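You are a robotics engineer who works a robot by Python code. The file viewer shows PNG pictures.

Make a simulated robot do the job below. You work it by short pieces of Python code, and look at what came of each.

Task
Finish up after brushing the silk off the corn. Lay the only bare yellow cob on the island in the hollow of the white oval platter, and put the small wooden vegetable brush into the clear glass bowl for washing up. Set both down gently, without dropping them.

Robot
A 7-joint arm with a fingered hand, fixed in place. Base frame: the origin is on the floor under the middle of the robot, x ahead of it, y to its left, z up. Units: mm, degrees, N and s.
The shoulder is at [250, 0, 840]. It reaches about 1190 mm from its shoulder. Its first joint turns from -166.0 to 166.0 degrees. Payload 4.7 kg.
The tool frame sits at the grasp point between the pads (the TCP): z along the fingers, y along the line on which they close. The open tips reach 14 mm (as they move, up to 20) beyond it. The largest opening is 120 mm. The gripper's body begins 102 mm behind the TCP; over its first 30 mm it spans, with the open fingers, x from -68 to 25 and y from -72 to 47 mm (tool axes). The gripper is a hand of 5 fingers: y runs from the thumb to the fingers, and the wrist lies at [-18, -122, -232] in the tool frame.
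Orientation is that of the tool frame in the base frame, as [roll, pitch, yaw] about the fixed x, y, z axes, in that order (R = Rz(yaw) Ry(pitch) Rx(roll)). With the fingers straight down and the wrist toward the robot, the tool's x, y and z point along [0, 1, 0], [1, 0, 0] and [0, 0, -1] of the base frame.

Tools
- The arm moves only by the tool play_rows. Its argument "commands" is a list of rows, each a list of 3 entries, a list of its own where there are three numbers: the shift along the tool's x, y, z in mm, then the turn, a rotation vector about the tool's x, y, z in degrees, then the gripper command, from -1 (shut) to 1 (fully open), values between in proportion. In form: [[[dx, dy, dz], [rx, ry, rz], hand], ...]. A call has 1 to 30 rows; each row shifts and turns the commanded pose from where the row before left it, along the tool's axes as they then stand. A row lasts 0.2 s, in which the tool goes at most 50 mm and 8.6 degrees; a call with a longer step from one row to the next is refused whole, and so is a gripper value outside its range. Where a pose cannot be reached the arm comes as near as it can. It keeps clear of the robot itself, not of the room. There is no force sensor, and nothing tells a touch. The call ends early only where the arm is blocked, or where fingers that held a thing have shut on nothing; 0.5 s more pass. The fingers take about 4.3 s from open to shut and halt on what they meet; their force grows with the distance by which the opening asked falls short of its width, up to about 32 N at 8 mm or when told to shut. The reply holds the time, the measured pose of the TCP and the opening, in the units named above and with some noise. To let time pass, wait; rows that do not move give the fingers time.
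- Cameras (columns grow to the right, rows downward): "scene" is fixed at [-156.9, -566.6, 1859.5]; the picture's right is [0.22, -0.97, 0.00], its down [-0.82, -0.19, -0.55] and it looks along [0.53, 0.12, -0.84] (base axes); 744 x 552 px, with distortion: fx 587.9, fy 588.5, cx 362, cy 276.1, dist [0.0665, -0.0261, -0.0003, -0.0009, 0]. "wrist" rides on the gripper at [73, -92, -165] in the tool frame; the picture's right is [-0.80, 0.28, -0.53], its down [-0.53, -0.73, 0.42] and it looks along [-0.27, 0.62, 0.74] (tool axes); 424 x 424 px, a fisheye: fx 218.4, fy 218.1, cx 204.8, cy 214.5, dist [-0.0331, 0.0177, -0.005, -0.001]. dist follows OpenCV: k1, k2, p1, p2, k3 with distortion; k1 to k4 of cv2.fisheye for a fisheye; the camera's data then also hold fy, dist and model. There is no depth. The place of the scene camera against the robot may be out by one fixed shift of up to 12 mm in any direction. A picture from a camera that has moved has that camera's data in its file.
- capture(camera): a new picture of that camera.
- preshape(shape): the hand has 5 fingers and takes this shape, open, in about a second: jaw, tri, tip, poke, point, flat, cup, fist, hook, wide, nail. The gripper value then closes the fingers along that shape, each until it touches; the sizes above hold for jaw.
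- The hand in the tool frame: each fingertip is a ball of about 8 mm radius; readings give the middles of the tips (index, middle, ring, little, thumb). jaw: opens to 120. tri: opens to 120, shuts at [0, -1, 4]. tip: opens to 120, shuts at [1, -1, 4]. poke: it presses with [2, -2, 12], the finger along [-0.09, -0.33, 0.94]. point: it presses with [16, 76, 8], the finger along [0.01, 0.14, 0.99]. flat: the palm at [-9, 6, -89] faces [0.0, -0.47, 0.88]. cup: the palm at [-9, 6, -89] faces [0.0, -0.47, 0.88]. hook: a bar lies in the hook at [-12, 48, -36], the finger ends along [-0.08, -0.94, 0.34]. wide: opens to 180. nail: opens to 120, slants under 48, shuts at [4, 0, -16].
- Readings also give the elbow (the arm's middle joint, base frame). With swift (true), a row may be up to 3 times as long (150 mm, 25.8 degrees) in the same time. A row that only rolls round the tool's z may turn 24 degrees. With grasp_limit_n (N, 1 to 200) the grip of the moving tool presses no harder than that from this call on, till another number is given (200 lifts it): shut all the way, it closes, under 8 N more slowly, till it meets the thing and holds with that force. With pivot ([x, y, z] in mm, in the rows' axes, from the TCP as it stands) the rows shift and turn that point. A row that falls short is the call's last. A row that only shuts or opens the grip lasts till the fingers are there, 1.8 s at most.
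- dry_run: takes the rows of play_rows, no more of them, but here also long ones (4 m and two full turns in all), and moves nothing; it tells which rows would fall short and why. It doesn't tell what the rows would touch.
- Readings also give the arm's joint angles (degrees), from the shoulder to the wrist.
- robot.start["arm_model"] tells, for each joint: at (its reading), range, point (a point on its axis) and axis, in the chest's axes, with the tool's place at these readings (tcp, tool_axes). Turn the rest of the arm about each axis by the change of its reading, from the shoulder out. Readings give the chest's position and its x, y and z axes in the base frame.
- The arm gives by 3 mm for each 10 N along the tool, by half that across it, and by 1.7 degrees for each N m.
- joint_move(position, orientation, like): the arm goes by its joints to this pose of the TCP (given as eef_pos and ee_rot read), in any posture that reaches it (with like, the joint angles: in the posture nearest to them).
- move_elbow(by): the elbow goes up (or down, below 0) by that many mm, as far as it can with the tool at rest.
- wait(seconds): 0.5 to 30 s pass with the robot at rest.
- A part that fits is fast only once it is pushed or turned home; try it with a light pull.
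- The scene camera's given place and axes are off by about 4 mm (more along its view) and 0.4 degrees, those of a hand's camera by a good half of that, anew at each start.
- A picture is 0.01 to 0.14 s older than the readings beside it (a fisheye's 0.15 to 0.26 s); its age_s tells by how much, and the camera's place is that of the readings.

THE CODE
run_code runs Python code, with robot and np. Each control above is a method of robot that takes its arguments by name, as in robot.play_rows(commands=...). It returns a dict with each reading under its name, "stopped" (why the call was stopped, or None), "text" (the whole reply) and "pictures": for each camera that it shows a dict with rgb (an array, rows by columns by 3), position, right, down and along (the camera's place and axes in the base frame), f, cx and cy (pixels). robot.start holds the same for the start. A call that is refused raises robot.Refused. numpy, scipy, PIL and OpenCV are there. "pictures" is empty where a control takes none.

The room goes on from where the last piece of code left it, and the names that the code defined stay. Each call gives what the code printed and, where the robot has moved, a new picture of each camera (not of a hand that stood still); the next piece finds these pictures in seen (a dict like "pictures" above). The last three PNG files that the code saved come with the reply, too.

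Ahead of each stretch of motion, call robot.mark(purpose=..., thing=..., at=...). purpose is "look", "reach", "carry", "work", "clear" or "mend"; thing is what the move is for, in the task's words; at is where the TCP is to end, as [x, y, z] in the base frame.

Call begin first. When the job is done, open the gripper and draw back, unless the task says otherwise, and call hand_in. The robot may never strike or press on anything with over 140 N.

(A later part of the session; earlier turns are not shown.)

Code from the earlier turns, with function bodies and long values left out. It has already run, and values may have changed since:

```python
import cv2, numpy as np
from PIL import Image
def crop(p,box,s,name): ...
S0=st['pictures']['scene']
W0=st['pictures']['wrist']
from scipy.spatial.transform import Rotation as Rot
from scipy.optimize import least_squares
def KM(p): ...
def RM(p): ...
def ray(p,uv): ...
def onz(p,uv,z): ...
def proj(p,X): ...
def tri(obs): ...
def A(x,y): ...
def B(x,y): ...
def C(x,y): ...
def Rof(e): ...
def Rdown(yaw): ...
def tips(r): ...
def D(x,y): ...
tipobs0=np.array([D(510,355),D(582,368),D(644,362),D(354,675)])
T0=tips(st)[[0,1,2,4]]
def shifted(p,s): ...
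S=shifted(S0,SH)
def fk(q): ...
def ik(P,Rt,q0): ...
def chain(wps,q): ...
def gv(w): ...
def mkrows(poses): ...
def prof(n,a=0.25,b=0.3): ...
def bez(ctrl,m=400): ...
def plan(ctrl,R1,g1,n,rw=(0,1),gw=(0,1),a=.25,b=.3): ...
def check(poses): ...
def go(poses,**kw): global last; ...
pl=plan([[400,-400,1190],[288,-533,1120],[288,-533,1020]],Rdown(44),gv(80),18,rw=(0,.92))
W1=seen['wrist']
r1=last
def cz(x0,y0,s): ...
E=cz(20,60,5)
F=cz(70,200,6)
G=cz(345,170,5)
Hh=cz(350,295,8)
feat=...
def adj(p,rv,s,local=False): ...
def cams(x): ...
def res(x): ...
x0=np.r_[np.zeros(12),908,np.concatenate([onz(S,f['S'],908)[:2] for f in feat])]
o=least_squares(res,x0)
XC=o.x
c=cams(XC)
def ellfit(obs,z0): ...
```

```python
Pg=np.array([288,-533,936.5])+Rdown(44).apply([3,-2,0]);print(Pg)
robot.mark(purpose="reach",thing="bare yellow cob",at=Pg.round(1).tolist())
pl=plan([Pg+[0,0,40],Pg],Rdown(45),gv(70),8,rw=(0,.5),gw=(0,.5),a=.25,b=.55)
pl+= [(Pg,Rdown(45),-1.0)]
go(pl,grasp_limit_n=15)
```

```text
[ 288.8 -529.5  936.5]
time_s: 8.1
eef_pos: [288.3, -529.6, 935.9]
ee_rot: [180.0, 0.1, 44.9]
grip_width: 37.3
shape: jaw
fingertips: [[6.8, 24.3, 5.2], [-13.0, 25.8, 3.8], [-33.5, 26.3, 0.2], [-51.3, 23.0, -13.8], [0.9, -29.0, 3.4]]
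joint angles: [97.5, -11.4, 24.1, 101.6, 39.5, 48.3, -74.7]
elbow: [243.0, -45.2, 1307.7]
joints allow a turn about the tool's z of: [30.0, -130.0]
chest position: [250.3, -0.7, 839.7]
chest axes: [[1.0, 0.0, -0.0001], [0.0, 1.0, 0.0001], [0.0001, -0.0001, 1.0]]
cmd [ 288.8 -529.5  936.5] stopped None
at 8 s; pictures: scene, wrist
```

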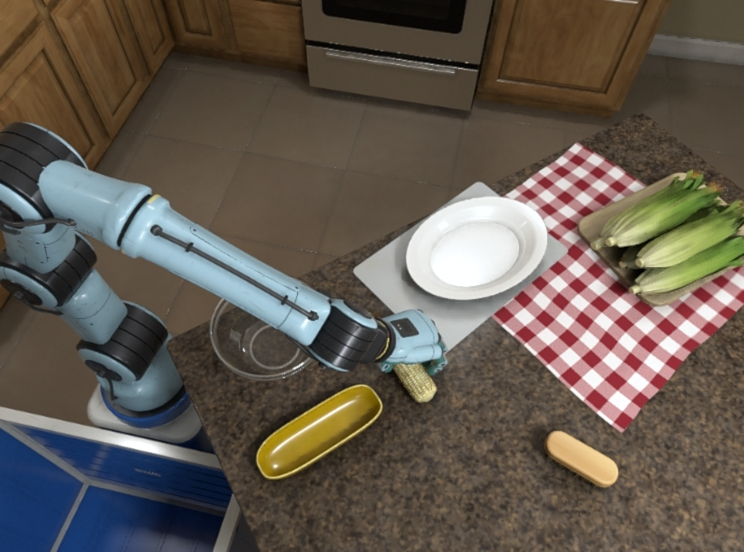

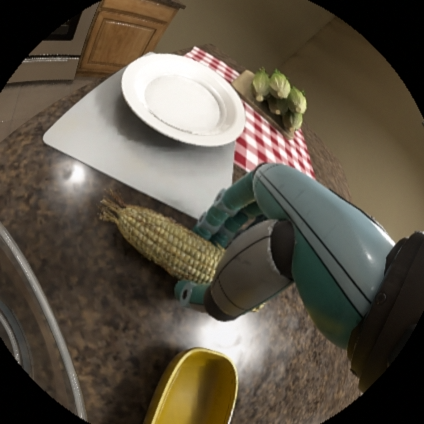

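```python
W2=seen['wrist'];S2=seen['scene'];r2=last
crop(W2,(20,30,260,230),5,'a.png')
crop(W2,(85,170,285,340),6,'b.png')
crop(S2,(350,295,460,415),8,'c.png')
```

```text
at 8 s; pictures: a.png, b.png, c.png
```

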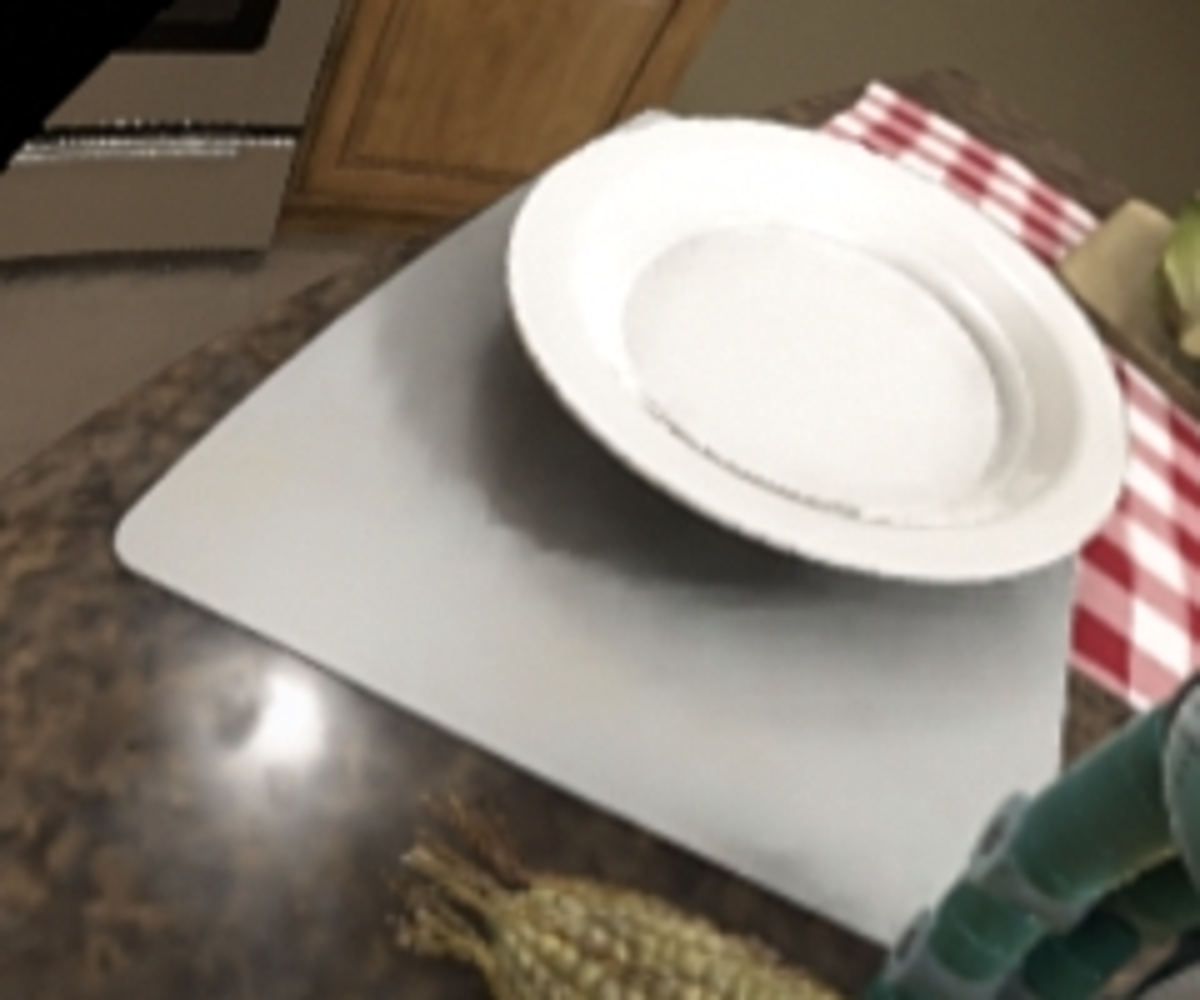

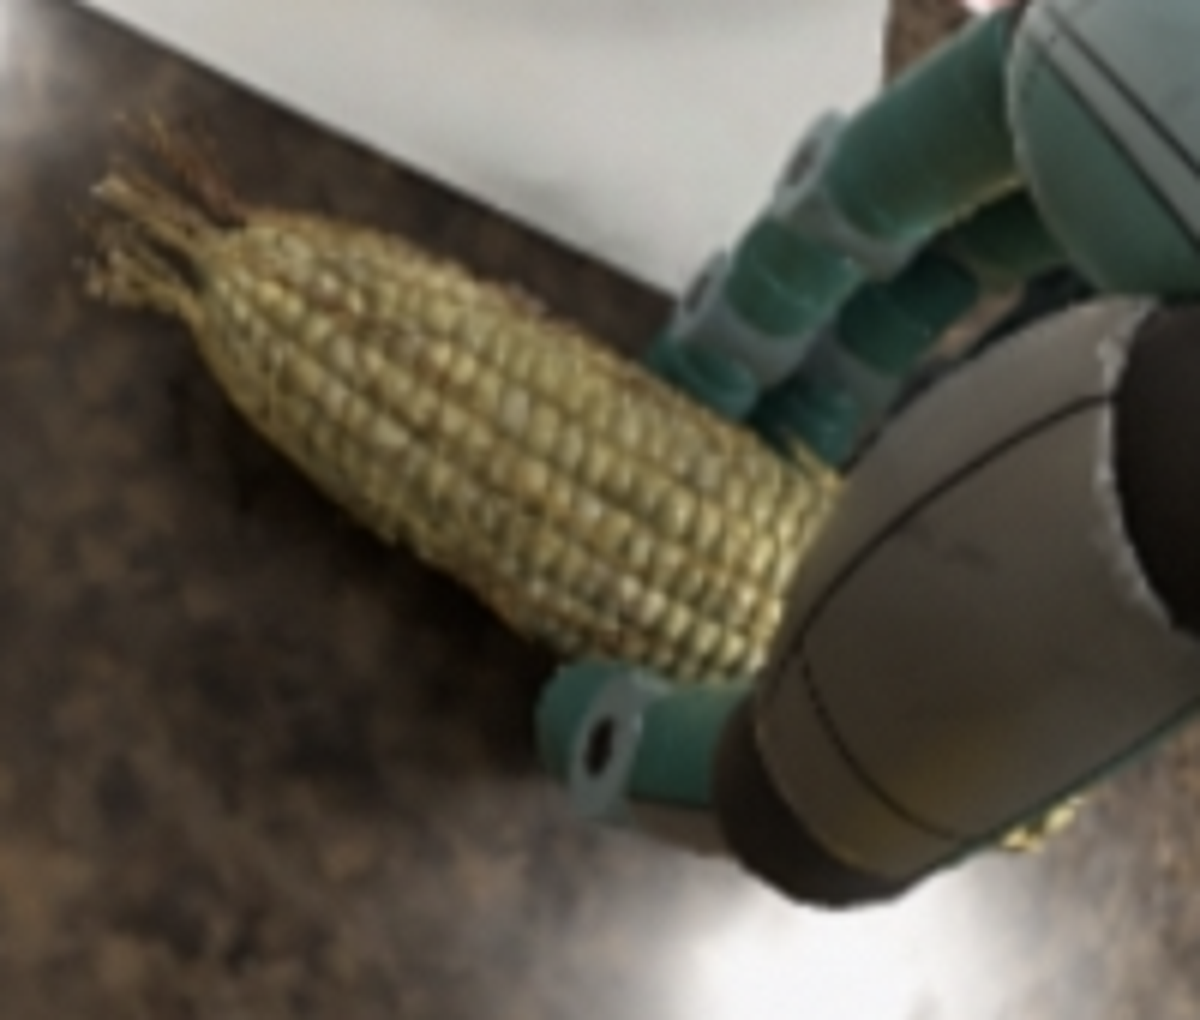

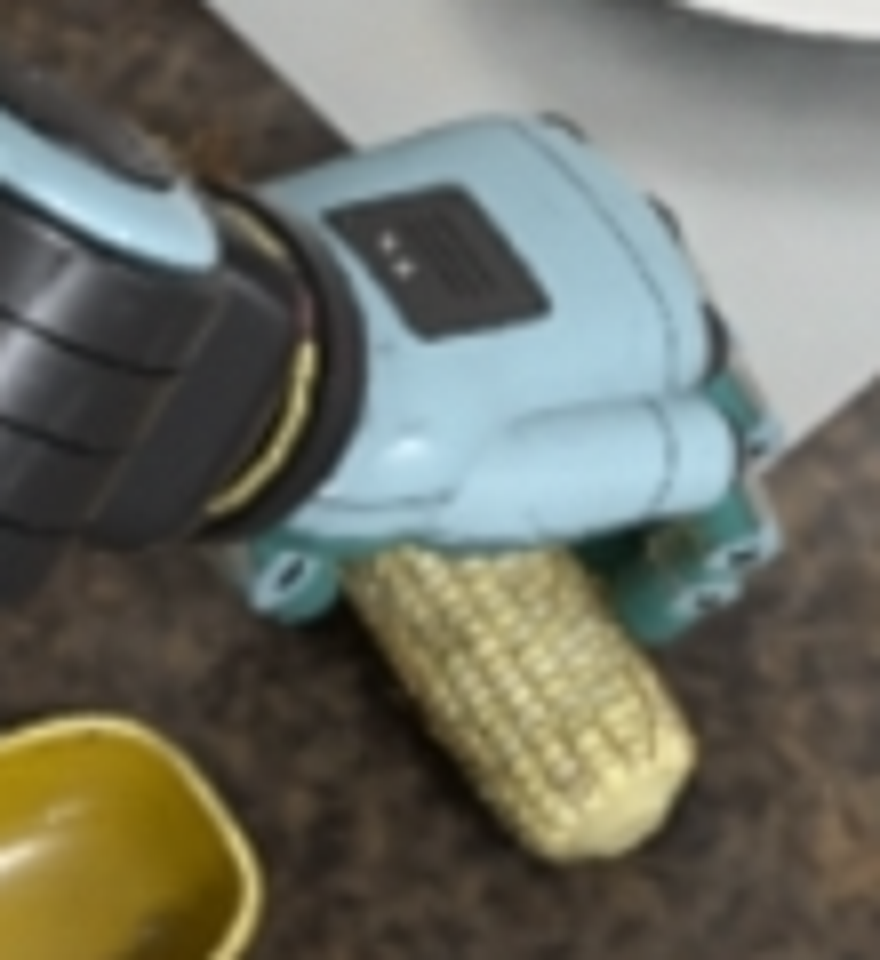

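```python
E2=cz(20,30,5);F2=cz(85,170,6)
feat[0]['W2']=E2(115,553);feat[2]['W2']=E2(648,109);feat[3]['W2']=E2(1068,664);feat[4]['W2']=E2(873,80)
WS={'W0':W0,'W1':W1,'W2':W2}
def cams(x):
    d={k:adj(w,x[6:9],x[9:12],True) for k,w in WS.items()};d['S']=adj(S0,x[0:3],x[3:6]);return d
o=least_squares(res,XC);XC=o.x;print(XC,np.sqrt(np.diag(np.linalg.inv(o.jac.T@o.jac)))[12],o.fun)
c=cams(XC)
def ortho(p,x0,x1,y0,y1,z,st_=1.0):
    xs=np.arange(x0,x1,st_);ys=np.arange(y0,y1,st_);X,Y=np.meshgrid(xs,ys)
    uv=proj(p,np.c_[X.ravel(),Y.ravel(),np.full(X.size,z)]).astype(np.float32).reshape(*X.shape,2)
    return cv2.remap(p['rgb'],uv[...,0],uv[...,1],cv2.INTER_CUBIC)
def bp(im):
    g=im.astype(np.float32).mean(2);return cv2.GaussianBlur(g,(0,0),1.5)-cv2.GaussianBlur(g,(0,0),7)
def sweep(p,q,cx,cy,h=22):
    zs=np.arange(895,930,.5);sc=[]
    for z in zs:
        a=bp(ortho(p,cx-h,cx+h,cy-h,cy+h,z));b=bp(ortho(q,cx-h,cx+h,cy-h,cy+h,z));sc.append(np.corrcoef(a.ravel(),b.ravel())[0,1])
    return float(zs[np.argmax(sc)]),round(float(max(sc)),2)
for xy in [(270,-455),(310,-435),(230,-440),(400,-400),(390,-365),(130,-530),(100,-570),(430,-350)]:
    print(xy,sweep(c['W1'],c['W2'],*xy),sweep(c['S'],c['W2'],*xy),sweep(c['S'],c['W1'],*xy))
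def cobfit(obs,r):
    P=np.array(r['eef_pos']);Rr=Rof(r['ee_rot'])
    def f(x):
        out=[]
        a=P+Rr.apply([0,x[0],x[1]]);d=Rr.apply([1,x[2],x[3]]);d/=np.linalg.norm(d)
        for p,pts in obs:
            for v in ray(p,pts):
                n=np.cross(v,d);n/=np.linalg.norm(n);out.append(abs((a-p['position'])@n)-x[4])
        return np.r_[out,x[3]*40]
    o=least_squares(f,[0,0,0,0,23]);return o.x.round(2).tolist(),o.fun
print('now',cobfit([(c['S'],[Hh(345,585),Hh(420,700),Hh(500,812),Hh(585,565),Hh(640,650)]),(c['W2'],[F2(560,325),F2(650,372),F2(745,428),F2(450,575),F2(545,643),F2(380,530)])],r2))
print('before',cobfit([(c['S'],[Hh(295,505),Hh(400,655),Hh(500,800),Hh(470,395),Hh(570,530),Hh(685,680)]),(c['W1'],[F(420,520),F(560,590),F(510,328),F(690,415),F(820,485)])],r2))
print(ellfit([(c['S'],[G(305,440),G(1010,320),G(720,131),G(590,650),G(380,275),G(900,170),G(920,517),G(400,603)]),(c['W1'],[E(400,340),E(670,117),E(980,390),E(720,608),E(520,550),E(900,553),E(880,203),E(470,190)]),(c['W2'],[E2(507,265),E2(720,118),E2(1127,440),E2(950,582),E2(700,510),E2(570,400),E2(970,198)])],935))
print(ellfit([(c['S'],[G(430,450),G(871,375),G(680,257),G(605,583),G(505,318),G(820,290),G(790,505),G(480,545)]),(c['W1'],[E(516,370),E(680,226),E(863,375),E(700,533),E(570,480),E(820,470),E(810,270),E(560,275)]),(c['W2'],[E2(622,320),E2(750,226),E2(998,420),E2(900,275),E2(660,255),E2(970,345),E2(975,485)])],915))
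```

```text
[   0.3   -0.3   -0.1    0.6    1.4    0.2    0.     0.2   -0.1    2.2
   -0.9    0.8  914.7  456.3 -403.2  316.  -593.1  743.1 -609.9  415.6
 -672.2  905.2 -807.6] 1.9370272234214116 [ 1.1 -0.9 -0.3  0.1  0.2  0.   0.2  0.9 -0.7  1.3 -0.5  0.4  0.1 -0.3
 -0.1  0.2  0.2 -0.5  0.3 -0.3  0.  -0.  -0.4  0.3  1.1  1.5  0.7 -0.3
 -0.  -0.2 -1.1 -0.4 -0.1 -0.2  0.2  0.1  0.1 -0.3 -0.2 -0.3 -1.1  0.1
  0.9  0.8 -1.   0.7 -0.  -1.4  0.6 -0.9  0.5  0.3 -0.6 -1.1  0.5  0.9
  0.4  0.9]
(270, -455) (922.5, 0.89) (916.5, 0.73) (915.5, 0.92)
(310, -435) (923.0, 0.95) (917.5, 0.86) (916.5, 0.93)
(230, -440) (919.5, 0.98) (919.0, 0.26) (918.0, 0.29)
(400, -400) (915.5, 0.8) (921.0, 0.57) (921.0, 0.87)
(390, -365) (917.5, 0.37) (905.5, 0.29) (929.5, 0.41)
(130, -530) (927.0, 0.19) (900.0, 0.17) (913.0, 0.47)
(100, -570) (915.5, 0.76) (912.5, 0.79) (912.0, 0.49)
(430, -350) (914.5, -0.0) (896.0, 0.35) (908.0, 0.28)
now ([0.52, 3.97, 0.04, 0.01, 21.73], array([ 1.1,  0.9, -0.4,  0.6,  0.1, -1.7, -0. ,  1. , -1. ,  0.5, -1.1,
        0.3]))
before ([-0.56, -1.24, -0.0, 0.0, 22.46], array([-0.2,  0.1,  0.7, -0.1, -0.3,  0.2, -0.4, -0.1, -0.9,  0.9,  0.2,
        0.2]))
(array([ 542.8, -623.2,  148. ,  106.3,  138.3,  952.9]), array([ 0.1,  2.2,  0.4,  0.2,  1. ,  0.5,  1.4, -0.5,  0.7, -1. , -0.5,
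       -0.2,  0.6,  0.4, -6.4, -0.3, -0.3, -0.3, -1.1,  0.3,  0. , -1.4,
        4.3]))
(array([ 544.6, -624.5,   95. ,   66.8,  138.4,  924.8]), array([ 0.4,  1.6,  1.5, -0.3,  3.6,  1.2, -3.4, -1.6, -0.7, -2.9,  0.8,
        2.2, -0.4, -2.1,  0.3, -2.9, -0.1,  0.9,  1.6, -1.5, -0. , -1. ,
        2.6]))
at 8 s; pictures: none, as the robot has not moved
```

```python
box=(20,620,-800,-280)
ims={k:ortho(c[k],*box,914) for k in ('S','W0','W1','W2')}
Image.fromarray(np.vstack([np.hstack([ims['S'],ims['W0']]),np.hstack([ims['W1'],ims['W2']])])).save('a.png')
def match(p,q,box,z,h=16,sr=10,step=24,thr=.8):
    a=bp(ortho(p,*box,z));b=bp(ortho(q,*box,z));out=[]
    for y in range(h+sr,a.shape[0]-h-sr,step):
        for x in range(h+sr,a.shape[1]-h-sr,step):
            t=a[y-h:y+h,x-h:x+h]
            if t.std()<1 or t.std()>9: continue
            m=cv2.matchTemplate(b[y-h-sr:y+h+sr,x-h-sr:x+h+sr],t,cv2.TM_CCOEFF_NORMED)
            j,i=np.unravel_index(m.argmax(),m.shape)
            if m.max()<thr or not(0<i<2*sr and 0<j<2*sr): continue
            di=.5*(m[j,i-1]-m[j,i+1])/(m[j,i-1]-2*m[j,i]+m[j,i+1]);dj=.5*(m[j-1,i]-m[j+1,i])/(m[j-1,i]-2*m[j,i]+m[j+1,i])
            X=np.array([box[0]+x,box[2]+y,z]);d=np.array([i+di-sr,j+dj-sr,0])
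            ua,ub=proj(p,X)[0],proj(q,X+d)[0]
            out.append((X,d,ua,ub,m.max()))
    return out
gr=ims['S'].astype(float);mask=(gr.mean(2)>125)|((gr[...,0]-gr[...,2])>60)
M={}
for k1,k2 in (('S','W1'),('S','W2'),('W1','W2'),('S','W0'),('W0','W1')):
    m=match(c[k1],c[k2],box,914)
    m=[e for e in m if mask[int(e[0][1]-box[2])-18:int(e[0][1]-box[2])+18,int(e[0][0]-box[0])-18:int(e[0][0]-box[0])+18].mean()<.01]
    M[k1,k2]=m;print(k1,k2,len(m))
    for e in m: print('   ',e[0][:2],e[1][:2],round(float(e[4]),2))
```

```text
S W1 54
    [  70 -774] [4.4 4.2] 0.91
    [  94 -774] [4.1 3.6] 0.88
    [ 118 -774] [3.8 4.2] 0.9
    [ 142 -774] [3.6 3.9] 0.89
    [  70 -750] [4.3 3.4] 0.92
    [  94 -750] [4.  3.8] 0.88
    [ 118 -750] [4.  4.1] 0.91
    [ 142 -750] [2.9 3.4] 0.91
    [  70 -726] [4.  3.2] 0.94
    [  94 -726] [3.5 3.3] 0.92
    [ 118 -726] [2.6 3.2] 0.87
    [ 142 -726] [2.6 2.8] 0.87
    [  46 -654] [3.9 2. ] 0.85
    [ 118 -654] [2.7 2.3] 0.82
    [ 310 -654] [0.6 1.8] 0.84
    [  46 -630] [3.6 1.7] 0.86
    [ 286 -630] [0.8 1.3] 0.93
    [ 310 -630] [0.2 1.7] 0.94
    [  46 -606] [3.4 1.1] 0.95
    [  70 -606] [2.7 1.3] 0.89
    [  46 -582] [3.1 0.9] 0.97
    [  70 -582] [2.  0.4] 0.8
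    [  46 -558] [3.2 0.7] 0.93
    [  70 -558] [3.1 0.5] 0.9
    [  70 -534] [2.5 0.1] 0.94
    [  94 -510] [ 2.  -0.4] 0.93
    [ 262 -486] [ 0.1 -0.6] 0.97
    [ 262 -462] [-0.1 -1. ] 0.98
    [ 286 -462] [-0.  -1.1] 0.98
    [ 262 -438] [-0.1 -1.3] 0.99
    [ 286 -438] [-0.2 -1.4] 0.98
    [ 310 -438] [-0.5 -1.3] 0.97
    [ 334 -438] [-0.6 -1.1] 0.96
    [ 382 -438] [-1.1 -1. ] 0.84
    [ 574 -438] [-3.3  0.7] 0.94
    [ 238 -414] [ 0.1 -1.7] 0.95
    [ 262 -414] [-0.2 -2. ] 0.92
    [ 286 -414] [-0.2 -1.9] 0.9
    [ 310 -414] [-0.5 -1.7] 0.92
    [ 334 -414] [-0.8 -1.4] 0.97
    [ 358 -414] [-0.9 -1.4] 0.98
    [ 382 -414] [-0.9 -1.3] 0.98
    [ 406 -414] [-1.3 -1.3] 0.87
    [ 526 -414] [-2.  -1.1] 0.9
    [ 382 -390] [-1.2 -1.7] 0.97
    [ 406 -390] [-1.3 -1.6] 0.96
    [ 430 -390] [-1.2 -1.8] 0.98
    [ 502 -390] [-1.9 -1.3] 0.96
    [ 526 -390] [-1.4 -1.3] 0.94
    [ 406 -366] [-1.4 -1.8] 0.95
    [ 430 -366] [-1.5 -1.8] 0.97
    [ 454 -366] [-1.6 -1.7] 0.98
    [ 478 -366] [-1.7 -1.8] 0.94
    [ 502 -366] [-1.5 -2.2] 0.94
S W2 48
    [  70 -702] [3.7 2.1] 0.89
    [  46 -678] [4.  1.7] 0.93
    [  70 -678] [3.5 1.5] 0.95
    [  94 -678] [3.2 1.3] 0.97
    [ 118 -678] [3.3 1.4] 0.94
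    [ 142 -678] [3.  1.2] 0.84
    [  46 -654] [3.8 1. ] 0.97
    [  70 -654] [3.3 1.1] 0.95
    [  94 -654] [2.9 1. ] 0.98
    [ 118 -654] [2.6 0.9] 0.91
    [ 190 -654] [1.5 1. ] 0.84
    [  46 -630] [3.5 0.7] 0.96
    [  70 -630] [3.4 0.7] 0.95
    [  94 -630] [2.9 0.7] 0.96
    [ 118 -630] [2.3 0.7] 0.93
    [ 142 -630] [1.9 0.8] 0.8
    [  46 -606] [3.4 0.2] 0.97
    [  70 -606] [2.9 0.2] 0.98
    [  94 -606] [2.6 0.1] 0.96
    [ 118 -606] [2.7 0. ] 0.92
    [ 142 -606] [2. 0.] 0.91
    [  46 -582] [ 3.6 -0.6] 0.91
    [  70 -582] [ 2.6 -0.3] 0.97
    [  94 -582] [ 2.2 -0.3] 0.94
    [ 118 -582] [ 2.1 -0.2] 0.84
    [  70 -558] [ 3.  -0.7] 0.86
    [  94 -558] [ 2.7 -0.7] 0.91
    [ 118 -558] [ 2.8 -0.6] 0.89
    [ 262 -462] [-0.1 -2. ] 0.93
    [ 286 -462] [-0.1 -2. ] 0.88
    [ 262 -438] [-0.1 -2. ] 0.98
    [ 286 -438] [-0.3 -2.1] 0.94
    [ 310 -438] [-0.3 -2.1] 0.98
    [ 334 -438] [-0.2 -2.1] 0.89
    [ 238 -414] [ 0.  -2.4] 0.96
    [ 262 -414] [-0.2 -2.7] 0.94
    [ 286 -414] [-0.1 -2.7] 0.91
    [ 310 -414] [-0.4 -2.5] 0.93
    [ 334 -414] [-0.5 -2.2] 0.97
    [ 358 -414] [-0.3 -2.2] 0.92
    [ 526 -414] [-0.7 -2. ] 0.98
    [ 382 -390] [-0.7 -2.3] 0.94
    [ 406 -390] [-0.7 -2.2] 0.92
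    [ 430 -390] [-0.4 -2.6] 0.94
    [ 502 -390] [-1.  -2.2] 0.98
    [ 526 -390] [-1.6 -1.7] 0.93
    [ 478 -366] [-0.8 -3.3] 0.82
    [ 502 -366] [-0.2 -4. ] 0.82
W1 W2 38
    [  46 -702] [-0.1 -0.6] 0.94
    [  70 -702] [-0.2 -0.3] 0.9
    [  46 -678] [-0.2 -1.2] 0.92
    [  70 -678] [ 0.1 -1. ] 0.9
    [  94 -678] [ 0.1 -0.9] 0.88
    [ 118 -678] [-0. -1.] 0.85
    [  46 -654] [-0.1 -0.8] 0.92
    [  70 -654] [ 0.4 -1.2] 0.9
    [ 118 -654] [-0.1 -1.1] 0.89
    [  46 -630] [-0.1 -1. ] 0.94
    [  70 -630] [-0.1 -1.2] 0.88
    [  46 -606] [-0. -1.] 0.98
    [  70 -606] [ 0.1 -1. ] 0.95
    [  46 -582] [ 0.3 -1.4] 0.89
    [  70 -582] [ 0.5 -0.7] 0.89
    [  70 -558] [-0.1 -1.4] 0.82
    [  94 -558] [-0.5 -0.8] 0.91
    [ 262 -462] [-0. -1.] 0.96
    [ 286 -462] [-0.1 -0.8] 0.92
    [ 262 -438] [-0.  -0.7] 0.99
    [ 286 -438] [ 0.  -0.8] 0.96
    [ 310 -438] [ 0.1 -0.9] 0.99
    [ 334 -438] [ 0.3 -0.8] 0.93
    [ 238 -414] [-0.  -0.7] 0.99
    [ 262 -414] [ 0.  -0.7] 0.99
    [ 286 -414] [ 0.1 -0.8] 0.99
    [ 310 -414] [ 0.3 -0.8] 0.97
    [ 334 -414] [ 0.3 -0.7] 0.98
    [ 358 -414] [ 0.6 -0.7] 0.93
    [ 526 -414] [ 1.1 -1. ] 0.83
    [ 358 -390] [ 0.5 -0.8] 0.97
    [ 382 -390] [ 0.5 -0.7] 0.96
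    [ 406 -390] [ 0.6 -0.6] 0.97
    [ 430 -390] [ 0.8 -0.9] 0.97
    [ 502 -390] [ 0.9 -1. ] 0.96
    [ 526 -390] [-0.5 -0.6] 0.91
    [ 478 -366] [ 1.3 -1.8] 0.8
    [ 502 -318] [-8.8 -8. ] 0.96
S W0 9
    [ 358 -702] [3.7 7. ] 0.91
    [ 358 -678] [3.7 6.4] 0.84
    [ 382 -678] [1.3 4. ] 0.88
    [ 406 -414] [2.1 2.3] 0.9
    [ 406 -390] [2.7 2.1] 0.87
    [ 430 -390] [1.9 2.2] 0.96
    [ 406 -366] [2.4 2. ] 0.87
    [ 430 -366] [2.1 2. ] 0.97
    [ 430 -342] [0.9 1. ] 0.83
W0 W1 6
    [ 382 -438] [-3.7 -3.7] 0.88
    [ 406 -414] [-3.5 -4.2] 0.88
    [ 406 -390] [-3.9 -3.7] 0.89
    [ 430 -390] [-2.8 -4.1] 0.94
    [ 406 -366] [-3.8 -3.6] 0.88
    [ 430 -366] [-3.5 -3.8] 0.95
at 8 s; pictures: a.png
```

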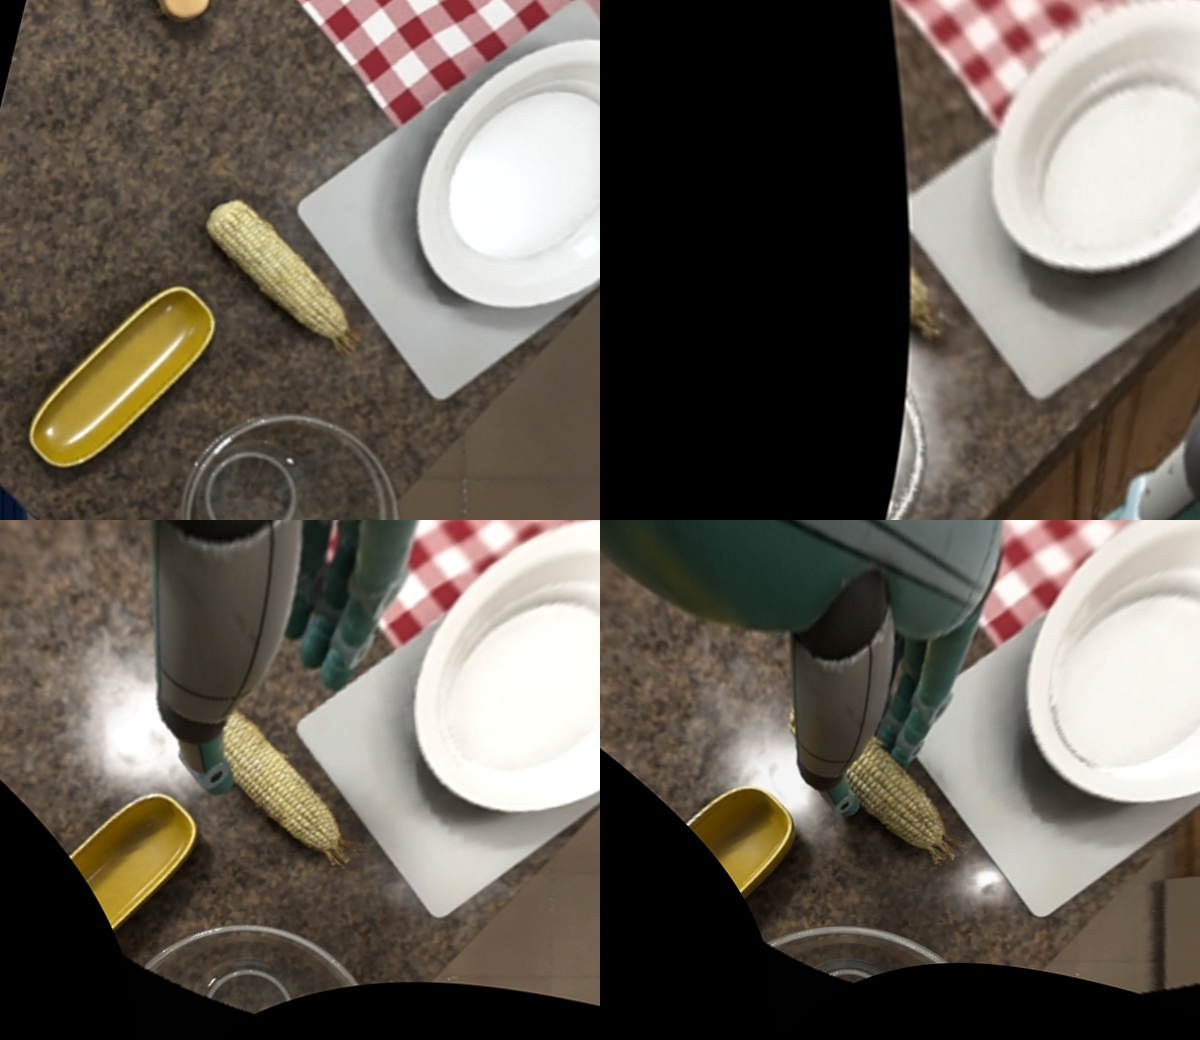

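```python
WK=list(WS)
def cams(x):
    d={}
    for i,k in enumerate(WK):
        e=x[13+6*i:19+6*i]; d[k]=adj(adj(WS[k],x[6:9],x[9:12],True),e[:3],e[3:])
    d['S']=adj(S0,x[0:3],x[3:6]);return d
def res2(x):
    c=cams(x);r=[x[0:3]/.3,x[3:6]/6,x[6:9]/.2,x[9:12]/1.7,(proj(c['S'],T0)-tipobs0).ravel()/.8]
    e=x[13:].reshape(-1,6);r+= [e[:,:3].ravel()/.07,e[:,3:].ravel()/.4]
    r.append((proj(c['W1'],tips(r1)[[0,1]])-np.array([F(808,122),F(900,170)])).ravel()/1.5)
    for (k1,k2),m in M.items():
        m=[e for e in m if np.linalg.norm(e[1])<10]
        if len(m)<2: continue
        a=onz(c[k1],[e[2] for e in m],x[12]);b=onz(c[k2],[e[3] for e in m],x[12]);d=(a-b)[:,:2].ravel()/.5
        r.append(d/(1+(d/2)**2)**.25)
    return np.concatenate(r)
o=least_squares(res2,np.r_[XC[:13],np.zeros(6*len(WK))]);X2=o.x;print(X2.round(2).tolist(),np.sqrt(np.diag(np.linalg.inv(o.jac.T@o.jac)))[12],o.fun[:42],o.fun[42:].std())
c=cams(X2)
for f in feat: print(tri([(c[k],v) for k,v in f.items()]))
print('now',cobfit([(c['S'],[Hh(345,585),Hh(420,700),Hh(500,812),Hh(585,565),Hh(640,650)]),(c['W2'],[F2(560,325),F2(650,372),F2(745,428),F2(450,575),F2(545,643),F2(380,530)])],r2))
print('before',cobfit([(c['S'],[Hh(295,505),Hh(400,655),Hh(500,800),Hh(470,395),Hh(570,530),Hh(685,680)]),(c['W1'],[F(420,520),F(560,590),F(510,328),F(690,415),F(820,485)])],r2))
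rimobs=lambda c:[(c['S'],[G(305,440),G(1010,320),G(720,131),G(590,650),G(380,275),G(900,170),G(920,517),G(400,603)]),(c['W1'],[E(400,340),E(670,117),E(980,390),E(720,608),E(520,550),E(900,553),E(470,190)]),(c['W2'],[E2(507,265),E2(720,118),E2(1127,440),E2(950,582),E2(700,510),E2(570,400)])]
flobs=lambda c:[(c['S'],[G(430,450),G(871,375),G(680,257),G(605,583),G(505,318),G(820,290),G(790,505),G(480,545)]),(c['W1'],[E(516,370),E(680,226),E(863,375),E(700,533),E(570,480),E(820,470),E(810,270),E(560,275)]),(c['W2'],[E2(622,320),E2(750,226),E2(998,420),E2(900,275),E2(660,255),E2(970,345),E2(975,485)])]
print(ellfit(rimobs(c),935));print(ellfit(flobs(c),915))
```

```text
[0.28, 0.06, -0.12, -0.38, 7.26, 0.92, -0.02, 0.52, -0.15, 0.42, -1.9, -2.12, 913.58, 0.02, 0.01, -0.06, 0.05, -0.06, 0.1, 0.0, 0.05, 0.02, 0.13, -0.07, 0.68, -0.02, 0.0, 0.02, -0.07, 0.19, -0.63] 1.3470700472174668 [ 0.9  0.2 -0.4 -0.1  1.2  0.2 -0.1  2.6 -0.8  0.2 -1.1 -1.2 -0.  -0.8
 -0.2 -0.2  0.2 -0.9  0.4 -0.7  0.3  0.1 -0.8  0.   0.8  0.3 -0.3  0.
  0.2  0.1 -0.2  0.2  0.3 -0.2  1.7 -0.2  0.5 -1.6 -0.1  0.6 -0.7  0.8] 0.5935857816786183
(array([ 455. , -402.5,  918.1]), [np.float64(1.0), np.float64(0.7), np.float64(0.6), np.float64(1.0)])
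(array([ 316.3, -593.7,  914.6]), [np.float64(0.3), np.float64(0.3)])
(array([ 741.2, -610.1,  918.3]), [np.float64(1.3), np.float64(2.0), np.float64(1.0), np.float64(3.6)])
(array([ 413.6, -671.2,  918.7]), [np.float64(2.3), np.float64(3.4), np.float64(1.5), np.float64(3.0)])
(array([ 906.6, -808.9,  916.8]), [np.float64(3.2), np.float64(2.0), np.float64(1.7)])
now ([0.69, 5.46, 0.04, 0.01, 21.93], array([ 0.7,  0.7, -0.4,  0.6, -0.1, -1.6,  0.1,  1. , -0.8,  0.8, -1. ,
        0.3]))
before ([-1.56, -4.44, -0.0, 0.0, 22.41], array([-0.3,  0.1,  0.6, -0.1, -0.2,  0.2, -0.4, -0.1, -1. ,  0.9,  0.1,
        0.2]))
(array([ 545. , -624.6,  149.1,  107.6,  137.7,  952.3]), array([-0.1,  0.8, -1.1,  0.7, -0.4, -0.8,  0.3,  0.3,  0.5,  0.9,  0.3,
       -0.7,  0.3,  0.1, -0.1,  0.3,  0.7, -1.3, -0. ,  0.3, -0.9]))
(array([ 545.9, -625.4,   95.6,   67.2,  138. ,  925.2]), array([-0. ,  1.2,  0.3,  0.6,  2.4,  0.4, -3. , -1. , -0.9, -1.7,  1.5,
        1.7, -0.9, -2.3,  1.8, -2.5,  0.8,  1.2,  1. , -1.8,  0.6, -1.6,
        2.1]))
at 8 s; pictures: none, as the robot has not moved
```

```python
ZT=914
Pp=np.array([545.5,-625,947.5])+Rdown(138).apply([-3,0,0]);print(Pp)
Ph=np.r_[Pp[:2],995]
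pl=plan([Pg+[0,0,70],Pg+[0,0,135],np.r_[Pp[:2],1075],Ph],Rdown(138),-1,24,rw=(.1,.92),a=.3,b=.3)
for p,r,g in pl: print(p,r.as_euler('xyz',degrees=True)[2].round(1))
d=check(pl)
```

```text
[ 547.7 -627.   947.5]
[ 288.8 -529.5  938. ] 45.0
[ 288.8 -529.5  942.6] 45.0
[ 288.9 -529.5  950.1] 45.0
[ 289.4 -529.7  960.7] 45.0
[ 291.2 -530.4  974.2] 45.4
[ 296.  -532.2  990. ] 50.5
[ 305.8 -535.9 1006.6] 56.6
[ 320.9 -541.6 1021.2] 63.4
[ 338.6 -548.2 1031.8] 70.1
[ 357.7 -555.4 1039.5] 76.9
[ 377.5 -562.9 1044.7] 83.6
[ 397.6 -570.5 1048. ] 90.4
[ 417.9 -578.1 1049.7] 97.1
[ 438.3 -585.8 1049.8] 103.9
[ 458.7 -593.5 1048.4] 110.6
[ 478.9 -601.1 1045.4] 117.4
[ 498.7 -608.5 1040.4] 124.1
[ 516.  -615.1 1033.7] 130.2
[ 529.6 -620.2 1025.7] 135.4
[ 539.3 -623.8 1016.9] 138.0
[ 544.9 -625.9 1008.2] 138.0
[ 547.2 -626.8 1001. ] 138.0
[ 547.7 -627.   996.5] 138.0
[ 547.7 -627.   995. ] 138.0
max step 21.78773930825851 6.748639387220324
every row is in reach
fingertips at the last pose, as now bent (base frame): [[559.0, -603.0, 991.0], [575.0, -616.0, 992.0], [590.0, -629.0, 996.0], [601.0, -643.0, 1010.0], [528.0, -647.0, 993.0]]
at 8 s; pictures: scene, wrist
```

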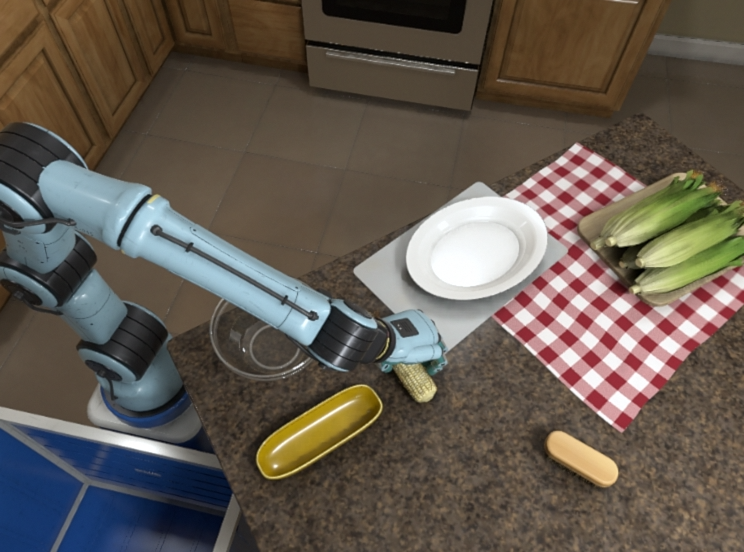

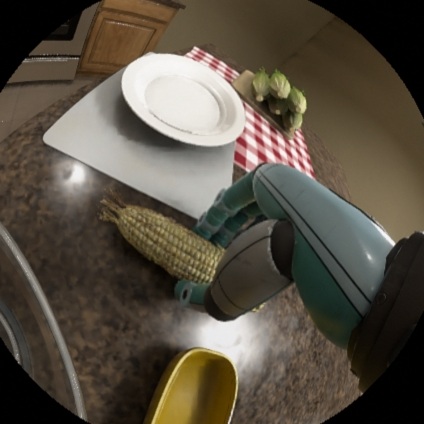

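```python
robot.mark(purpose="carry",thing="bare yellow cob to the white oval platter",at=Pp.round(1).tolist())
go(pl)
```

```text
time_s: 13.2
eef_pos: [548.7, -626.6, 995.9]
ee_rot: [179.9, -0.3, 137.9]
grip_width: 36.0
shape: jaw
fingertips: [[6.8, 24.3, 5.2], [-13.0, 25.8, 3.8], [-32.5, 26.5, 0.0], [-51.3, 23.0, -13.8], [0.3, -30.0, 3.7]]
joint angles: [72.5, 34.0, 8.3, 48.9, 32.7, 107.0, -115.6]
elbow: [348.4, -316.1, 1193.2]
joints allow a turn about the tool's z of: [240.0, -10.0]
chest position: [250.3, -0.8, 839.7]
chest axes: [[1.0, 0.0, -0.0001], [0.0, 1.0, 0.0002], [0.0001, -0.0002, 1.0]]
cmd [ 547.7 -627.   995. ] stopped None
at 13 s; pictures: scene, wrist
```

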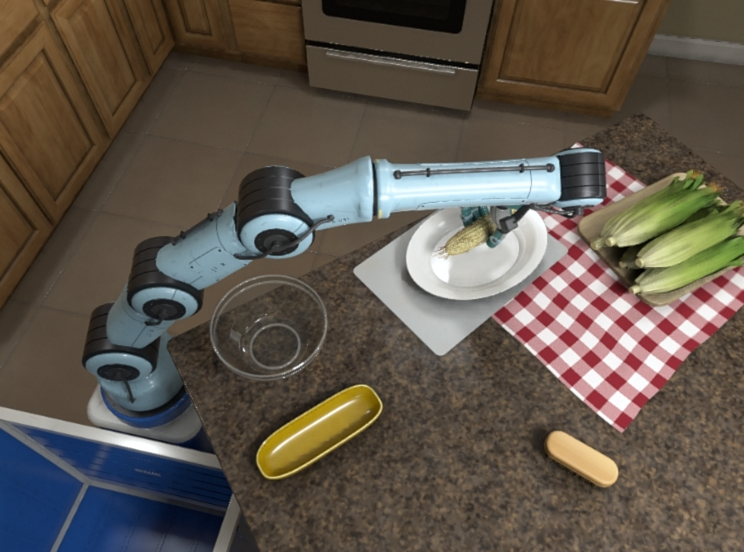

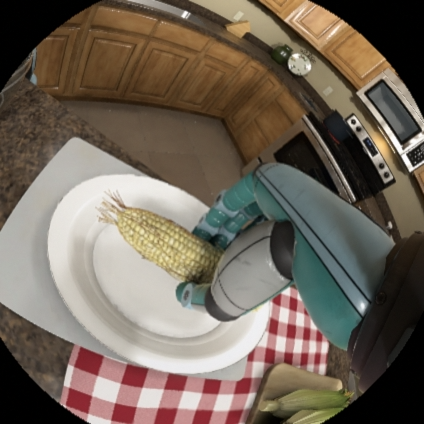

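```python
W3=seen['wrist'];S3=seen['scene'];r3=last
def cw(w): return adj(w,X2[6:9],X2[9:12],True)
c3=cw(W3)
from PIL import ImageDraw
def overlay(p,box,s,name,sets,gain=None):
    rgb=p['rgb']
    if gain: rgb=np.clip((rgb.astype(float)-gain[0])*255/(gain[1]-gain[0]),0,255).astype(np.uint8)
    im=Image.fromarray(rgb).crop(box);im=im.resize((im.width*s,im.height*s),Image.BICUBIC);dr=ImageDraw.Draw(im)
    for X,col in sets:
        for u,v in proj(p,X):
            x=(u-box[0]+.5)*s-.5;y=(v-box[1]+.5)*s-.5;dr.ellipse([x-2,y-2,x+2,y+2],fill=col)
    im.save(name)
def ell(cx,cy,a,b,ang,z,n=48):
    t=np.linspace(0,2*np.pi,n,endpoint=False);an=np.radians(ang)
    return np.c_[cx+a*np.cos(t)*np.cos(an)-b*np.sin(t)*np.sin(an),cy+a*np.cos(t)*np.sin(an)+b*np.sin(t)*np.cos(an),np.full(n,z)]
overlay(c3,(35,160,285,390),5,'a.png',[(ell(545,-624.6,149.1,107.6,137.7,952.3),'blue'),(ell(545.9,-625.4,95.6,67.2,138,925.2,24),'red')],gain=(130,245))
crop(W3,(85,170,285,340),6,'b.png')
overlay(c['S'],(395,185,555,310),7,'c.png',[(ell(545,-624.6,149.1,107.6,137.7,952.3),'blue'),(ell(545.9,-625.4,95.6,67.2,138,925.2,24),'red')],gain=(150,255))
```

```text
at 13 s; pictures: a.png, b.png, c.png
```

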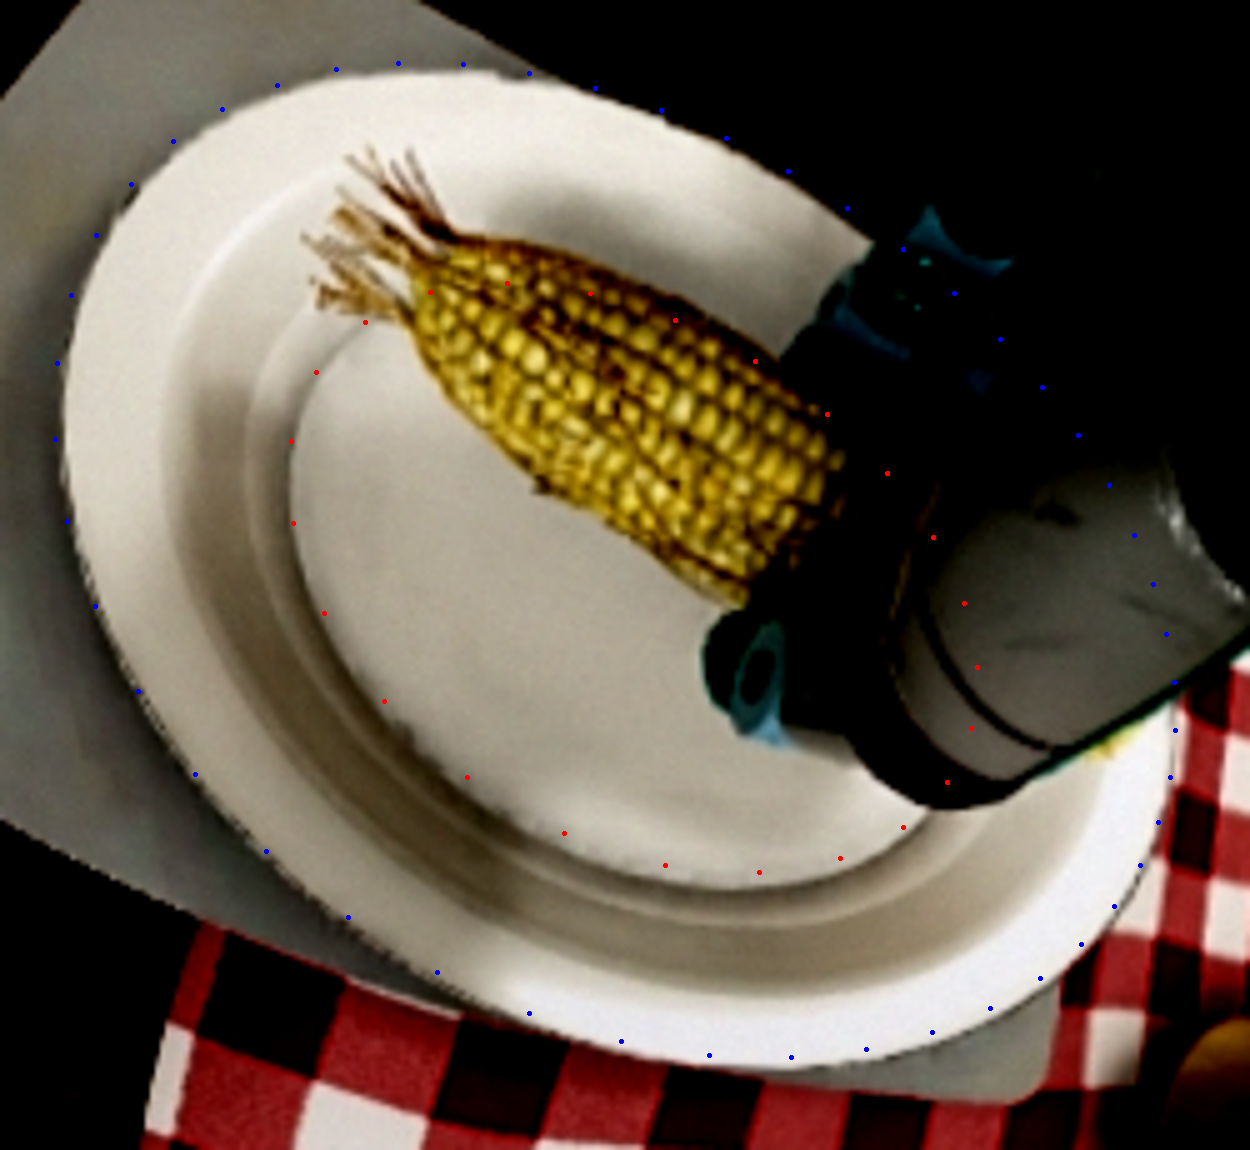

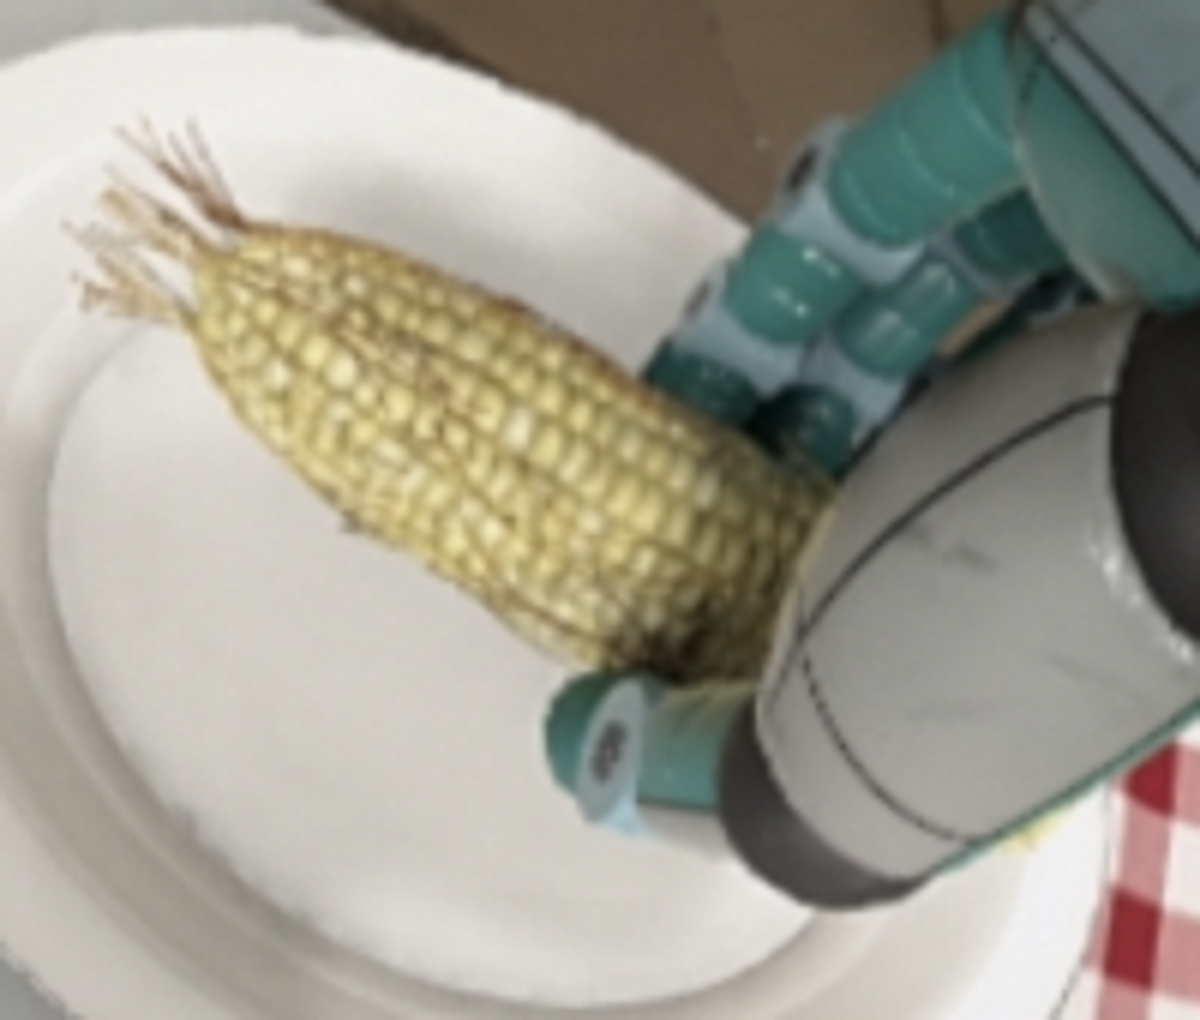

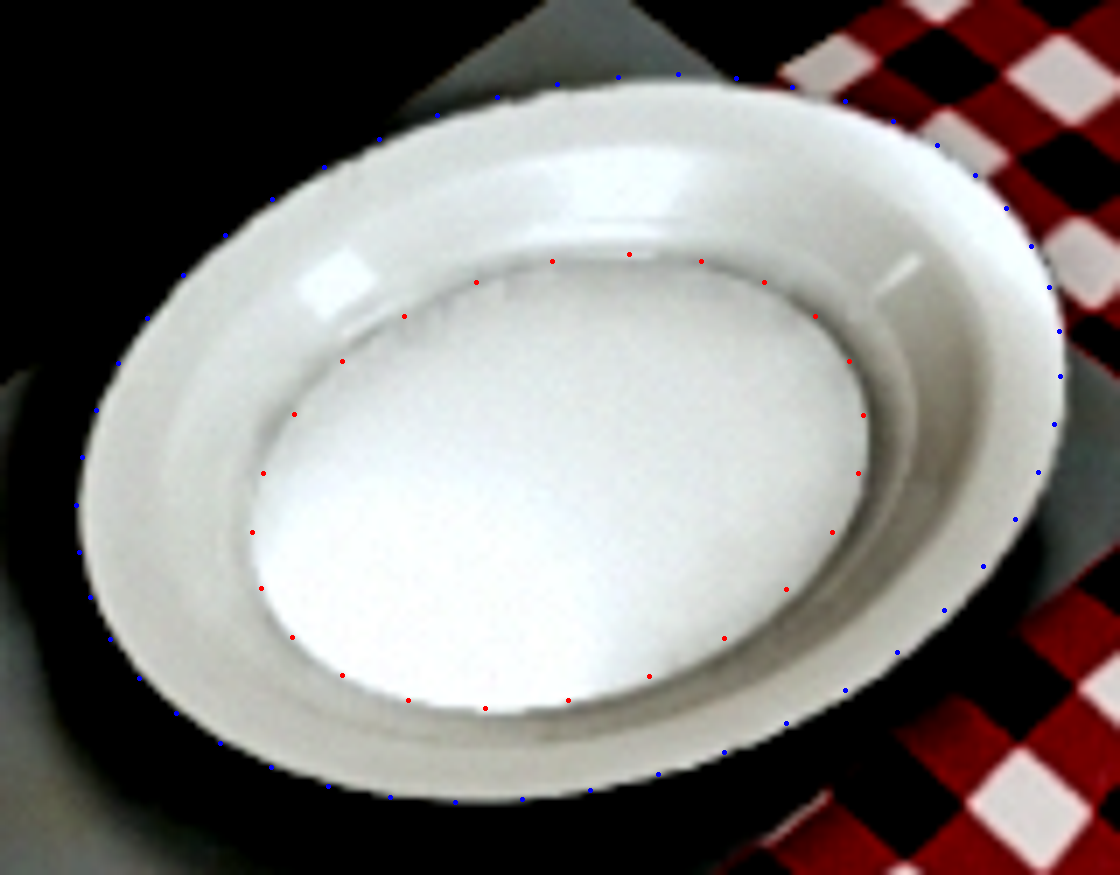

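```python
E3=cz(35,160,5);G3=cz(395,185,7)
fl3=[E3(290,490),E3(320,372),E3(318,612),E3(375,703),E3(455,785),E3(555,845),E3(660,882),E3(760,888),E3(850,870),E3(915,830)]
flS=[G3(251,530),G3(290,640),G3(405,704),G3(570,704),G3(728,641),G3(836,534),G3(869,430),G3(815,316),G3(700,266),G3(552,267),G3(408,319),G3(296,416)]
rim3=[E3(60,440),E3(135,195),E3(280,93),E3(460,70),E3(725,147),E3(845,220),E3(132,695),E3(342,922),E3(620,1052),E3(790,1069),E3(995,1017),E3(1145,868),E3(1174,740)]
print(ellfit([(c['S'],flS),(c3,fl3)],920))
print(ellfit([(c['S'],flS),(c3,fl3)]+flobs(c)[1:],920))
print(ellfit([rimobs(c)[0],(c3,rim3)],950))
print(ellfit(rimobs(c)+[(c3,rim3)],950))
WS['W3']=W3;WK=list(WS);c['W3']=c3
for k1,k2 in (('S','W3'),('W1','W3'),('W2','W3')):
    m=match(c[k1],c[k2],box,914)
    m=[e for e in m if mask[int(e[0][1]-box[2])-18:int(e[0][1]-box[2])+18,int(e[0][0]-box[0])-18:int(e[0][0]-box[0])+18].mean()<.01]
    M[k1,k2]=m;print(k1,k2,len(m),np.mean([e[1] for e in m],0) if m else '')
o=least_squares(res2,np.r_[X2,np.zeros(6)]);X2=o.x;print(X2.round(2).tolist(),np.sqrt(np.diag(np.linalg.inv(o.jac.T@o.jac)))[12])
c=cams(X2);c3=c['W3']
print(ellfit([(c['S'],flS),(c3,fl3)],920)[0])
print(ellfit([(c['S'],flS),(c3,fl3)]+flobs(c)[1:],920)[0])
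print(ellfit(rimobs(c)+[(c3,rim3)],950)[0])
for f in feat: print(tri([(c[k],v) for k,v in f.items()]))
```

```text
(array([ 543.8, -626.6,   95.4,   67.7,  136. ,  926.7]), array([ 0.3,  0.9,  0.9, -0.2, -1.2, -1.7, -0.9,  0.2,  0. , -0. , -0. ,
       -0.1, -0.9, -0.9, -0.2, -0.1,  0.7,  0.6,  1.1,  0.6,  0.7,  0.4]))
(array([ 545.9, -626.8,   96.2,   68. ,  137.2,  924. ]), array([ 0.5,  0.6,  0.2, -0.7, -1.2, -1.4, -0.7, -0.3, -0.8, -0.7, -0.1,
        0.1, -0.3, -0. ,  0.3,  0.5,  1.4,  1.4,  2. ,  1.4,  1.3,  0.6,
       -0.9, -0.7, -0. ,  0.8, -1.3, -3.9,  1.6, -1.9,  0.8,  2.7, -0.4,
       -0.8,  1.4, -2. ,  0.5]))
(array([ 544.8, -626.5,  149.4,  107.7,  137. ,  951.1]), array([ 0.7, -0.9,  0.8, -0.2,  1.3, -0.3, -2. ,  0.2, -0.5, -0.8, -0.3,
        0.2, -0.4, -1.5,  0.9,  0.3,  0.7,  0.8,  0.5,  0.6, -0. ]))
(array([ 545.7, -626.1,  149.5,  108. ,  137.6,  951.2]), array([ 0.7, -0.6, -0.8,  0.1,  0.5, -1.2, -1.3,  0.5,  1.1,  1.7, -0.5,
       -0.8,  0.5, -0.5,  0.6,  0.8,  2.2, -1.7, -0.5,  0.1, -0.8, -0.3,
       -0.6, -0.3, -0.1, -1.4, -2.8,  1.1,  0.8,  1.3,  1.4,  1.1,  0.6,
       -0.7]))
S W3 21 [-0.5 -1.9  0. ]
W1 W3 16 [-0.4 -2.2  0. ]
W2 W3 7 [-0.6 -1.8  0. ]
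[0.26, 0.08, -0.12, -0.87, 6.71, 2.11, -0.05, 0.52, -0.15, 0.9, -2.01, -1.42, 913.01, 0.01, 0.0, -0.07, -0.0, -0.0, 0.11, 0.01, 0.06, 0.01, 0.08, -0.05, 0.71, -0.02, 0.0, 0.0, -0.14, 0.19, -0.74, -0.01, -0.01, 0.03, 0.14, 0.14, 0.05] 0.9097382356029436
[ 545.5 -627.5   96.    67.6  136.4  924. ]
[ 546.3 -627.6   96.2   67.7  137.3  923.4]
[ 545.9 -626.5  149.5  107.9  137.5  951. ]
(array([ 455.1, -403.3,  917.5]), [np.float64(1.0), np.float64(0.7), np.float64(0.6), np.float64(1.0)])
(array([ 316.2, -594.8,  913.9]), [np.float64(0.3), np.float64(0.3)])
(array([ 741.7, -611.2,  917.6]), [np.float64(1.3), np.float64(2.0), np.float64(1.0), np.float64(3.6)])
(array([ 413.7, -672.4,  918.1]), [np.float64(2.4), np.float64(3.5), np.float64(1.5), np.float64(3.0)])
(array([ 907.8, -810.5,  915.8]), [np.float64(3.1), np.float64(2.1), np.float64(1.6)])
at 13 s; pictures: none, as the robot has not moved
```

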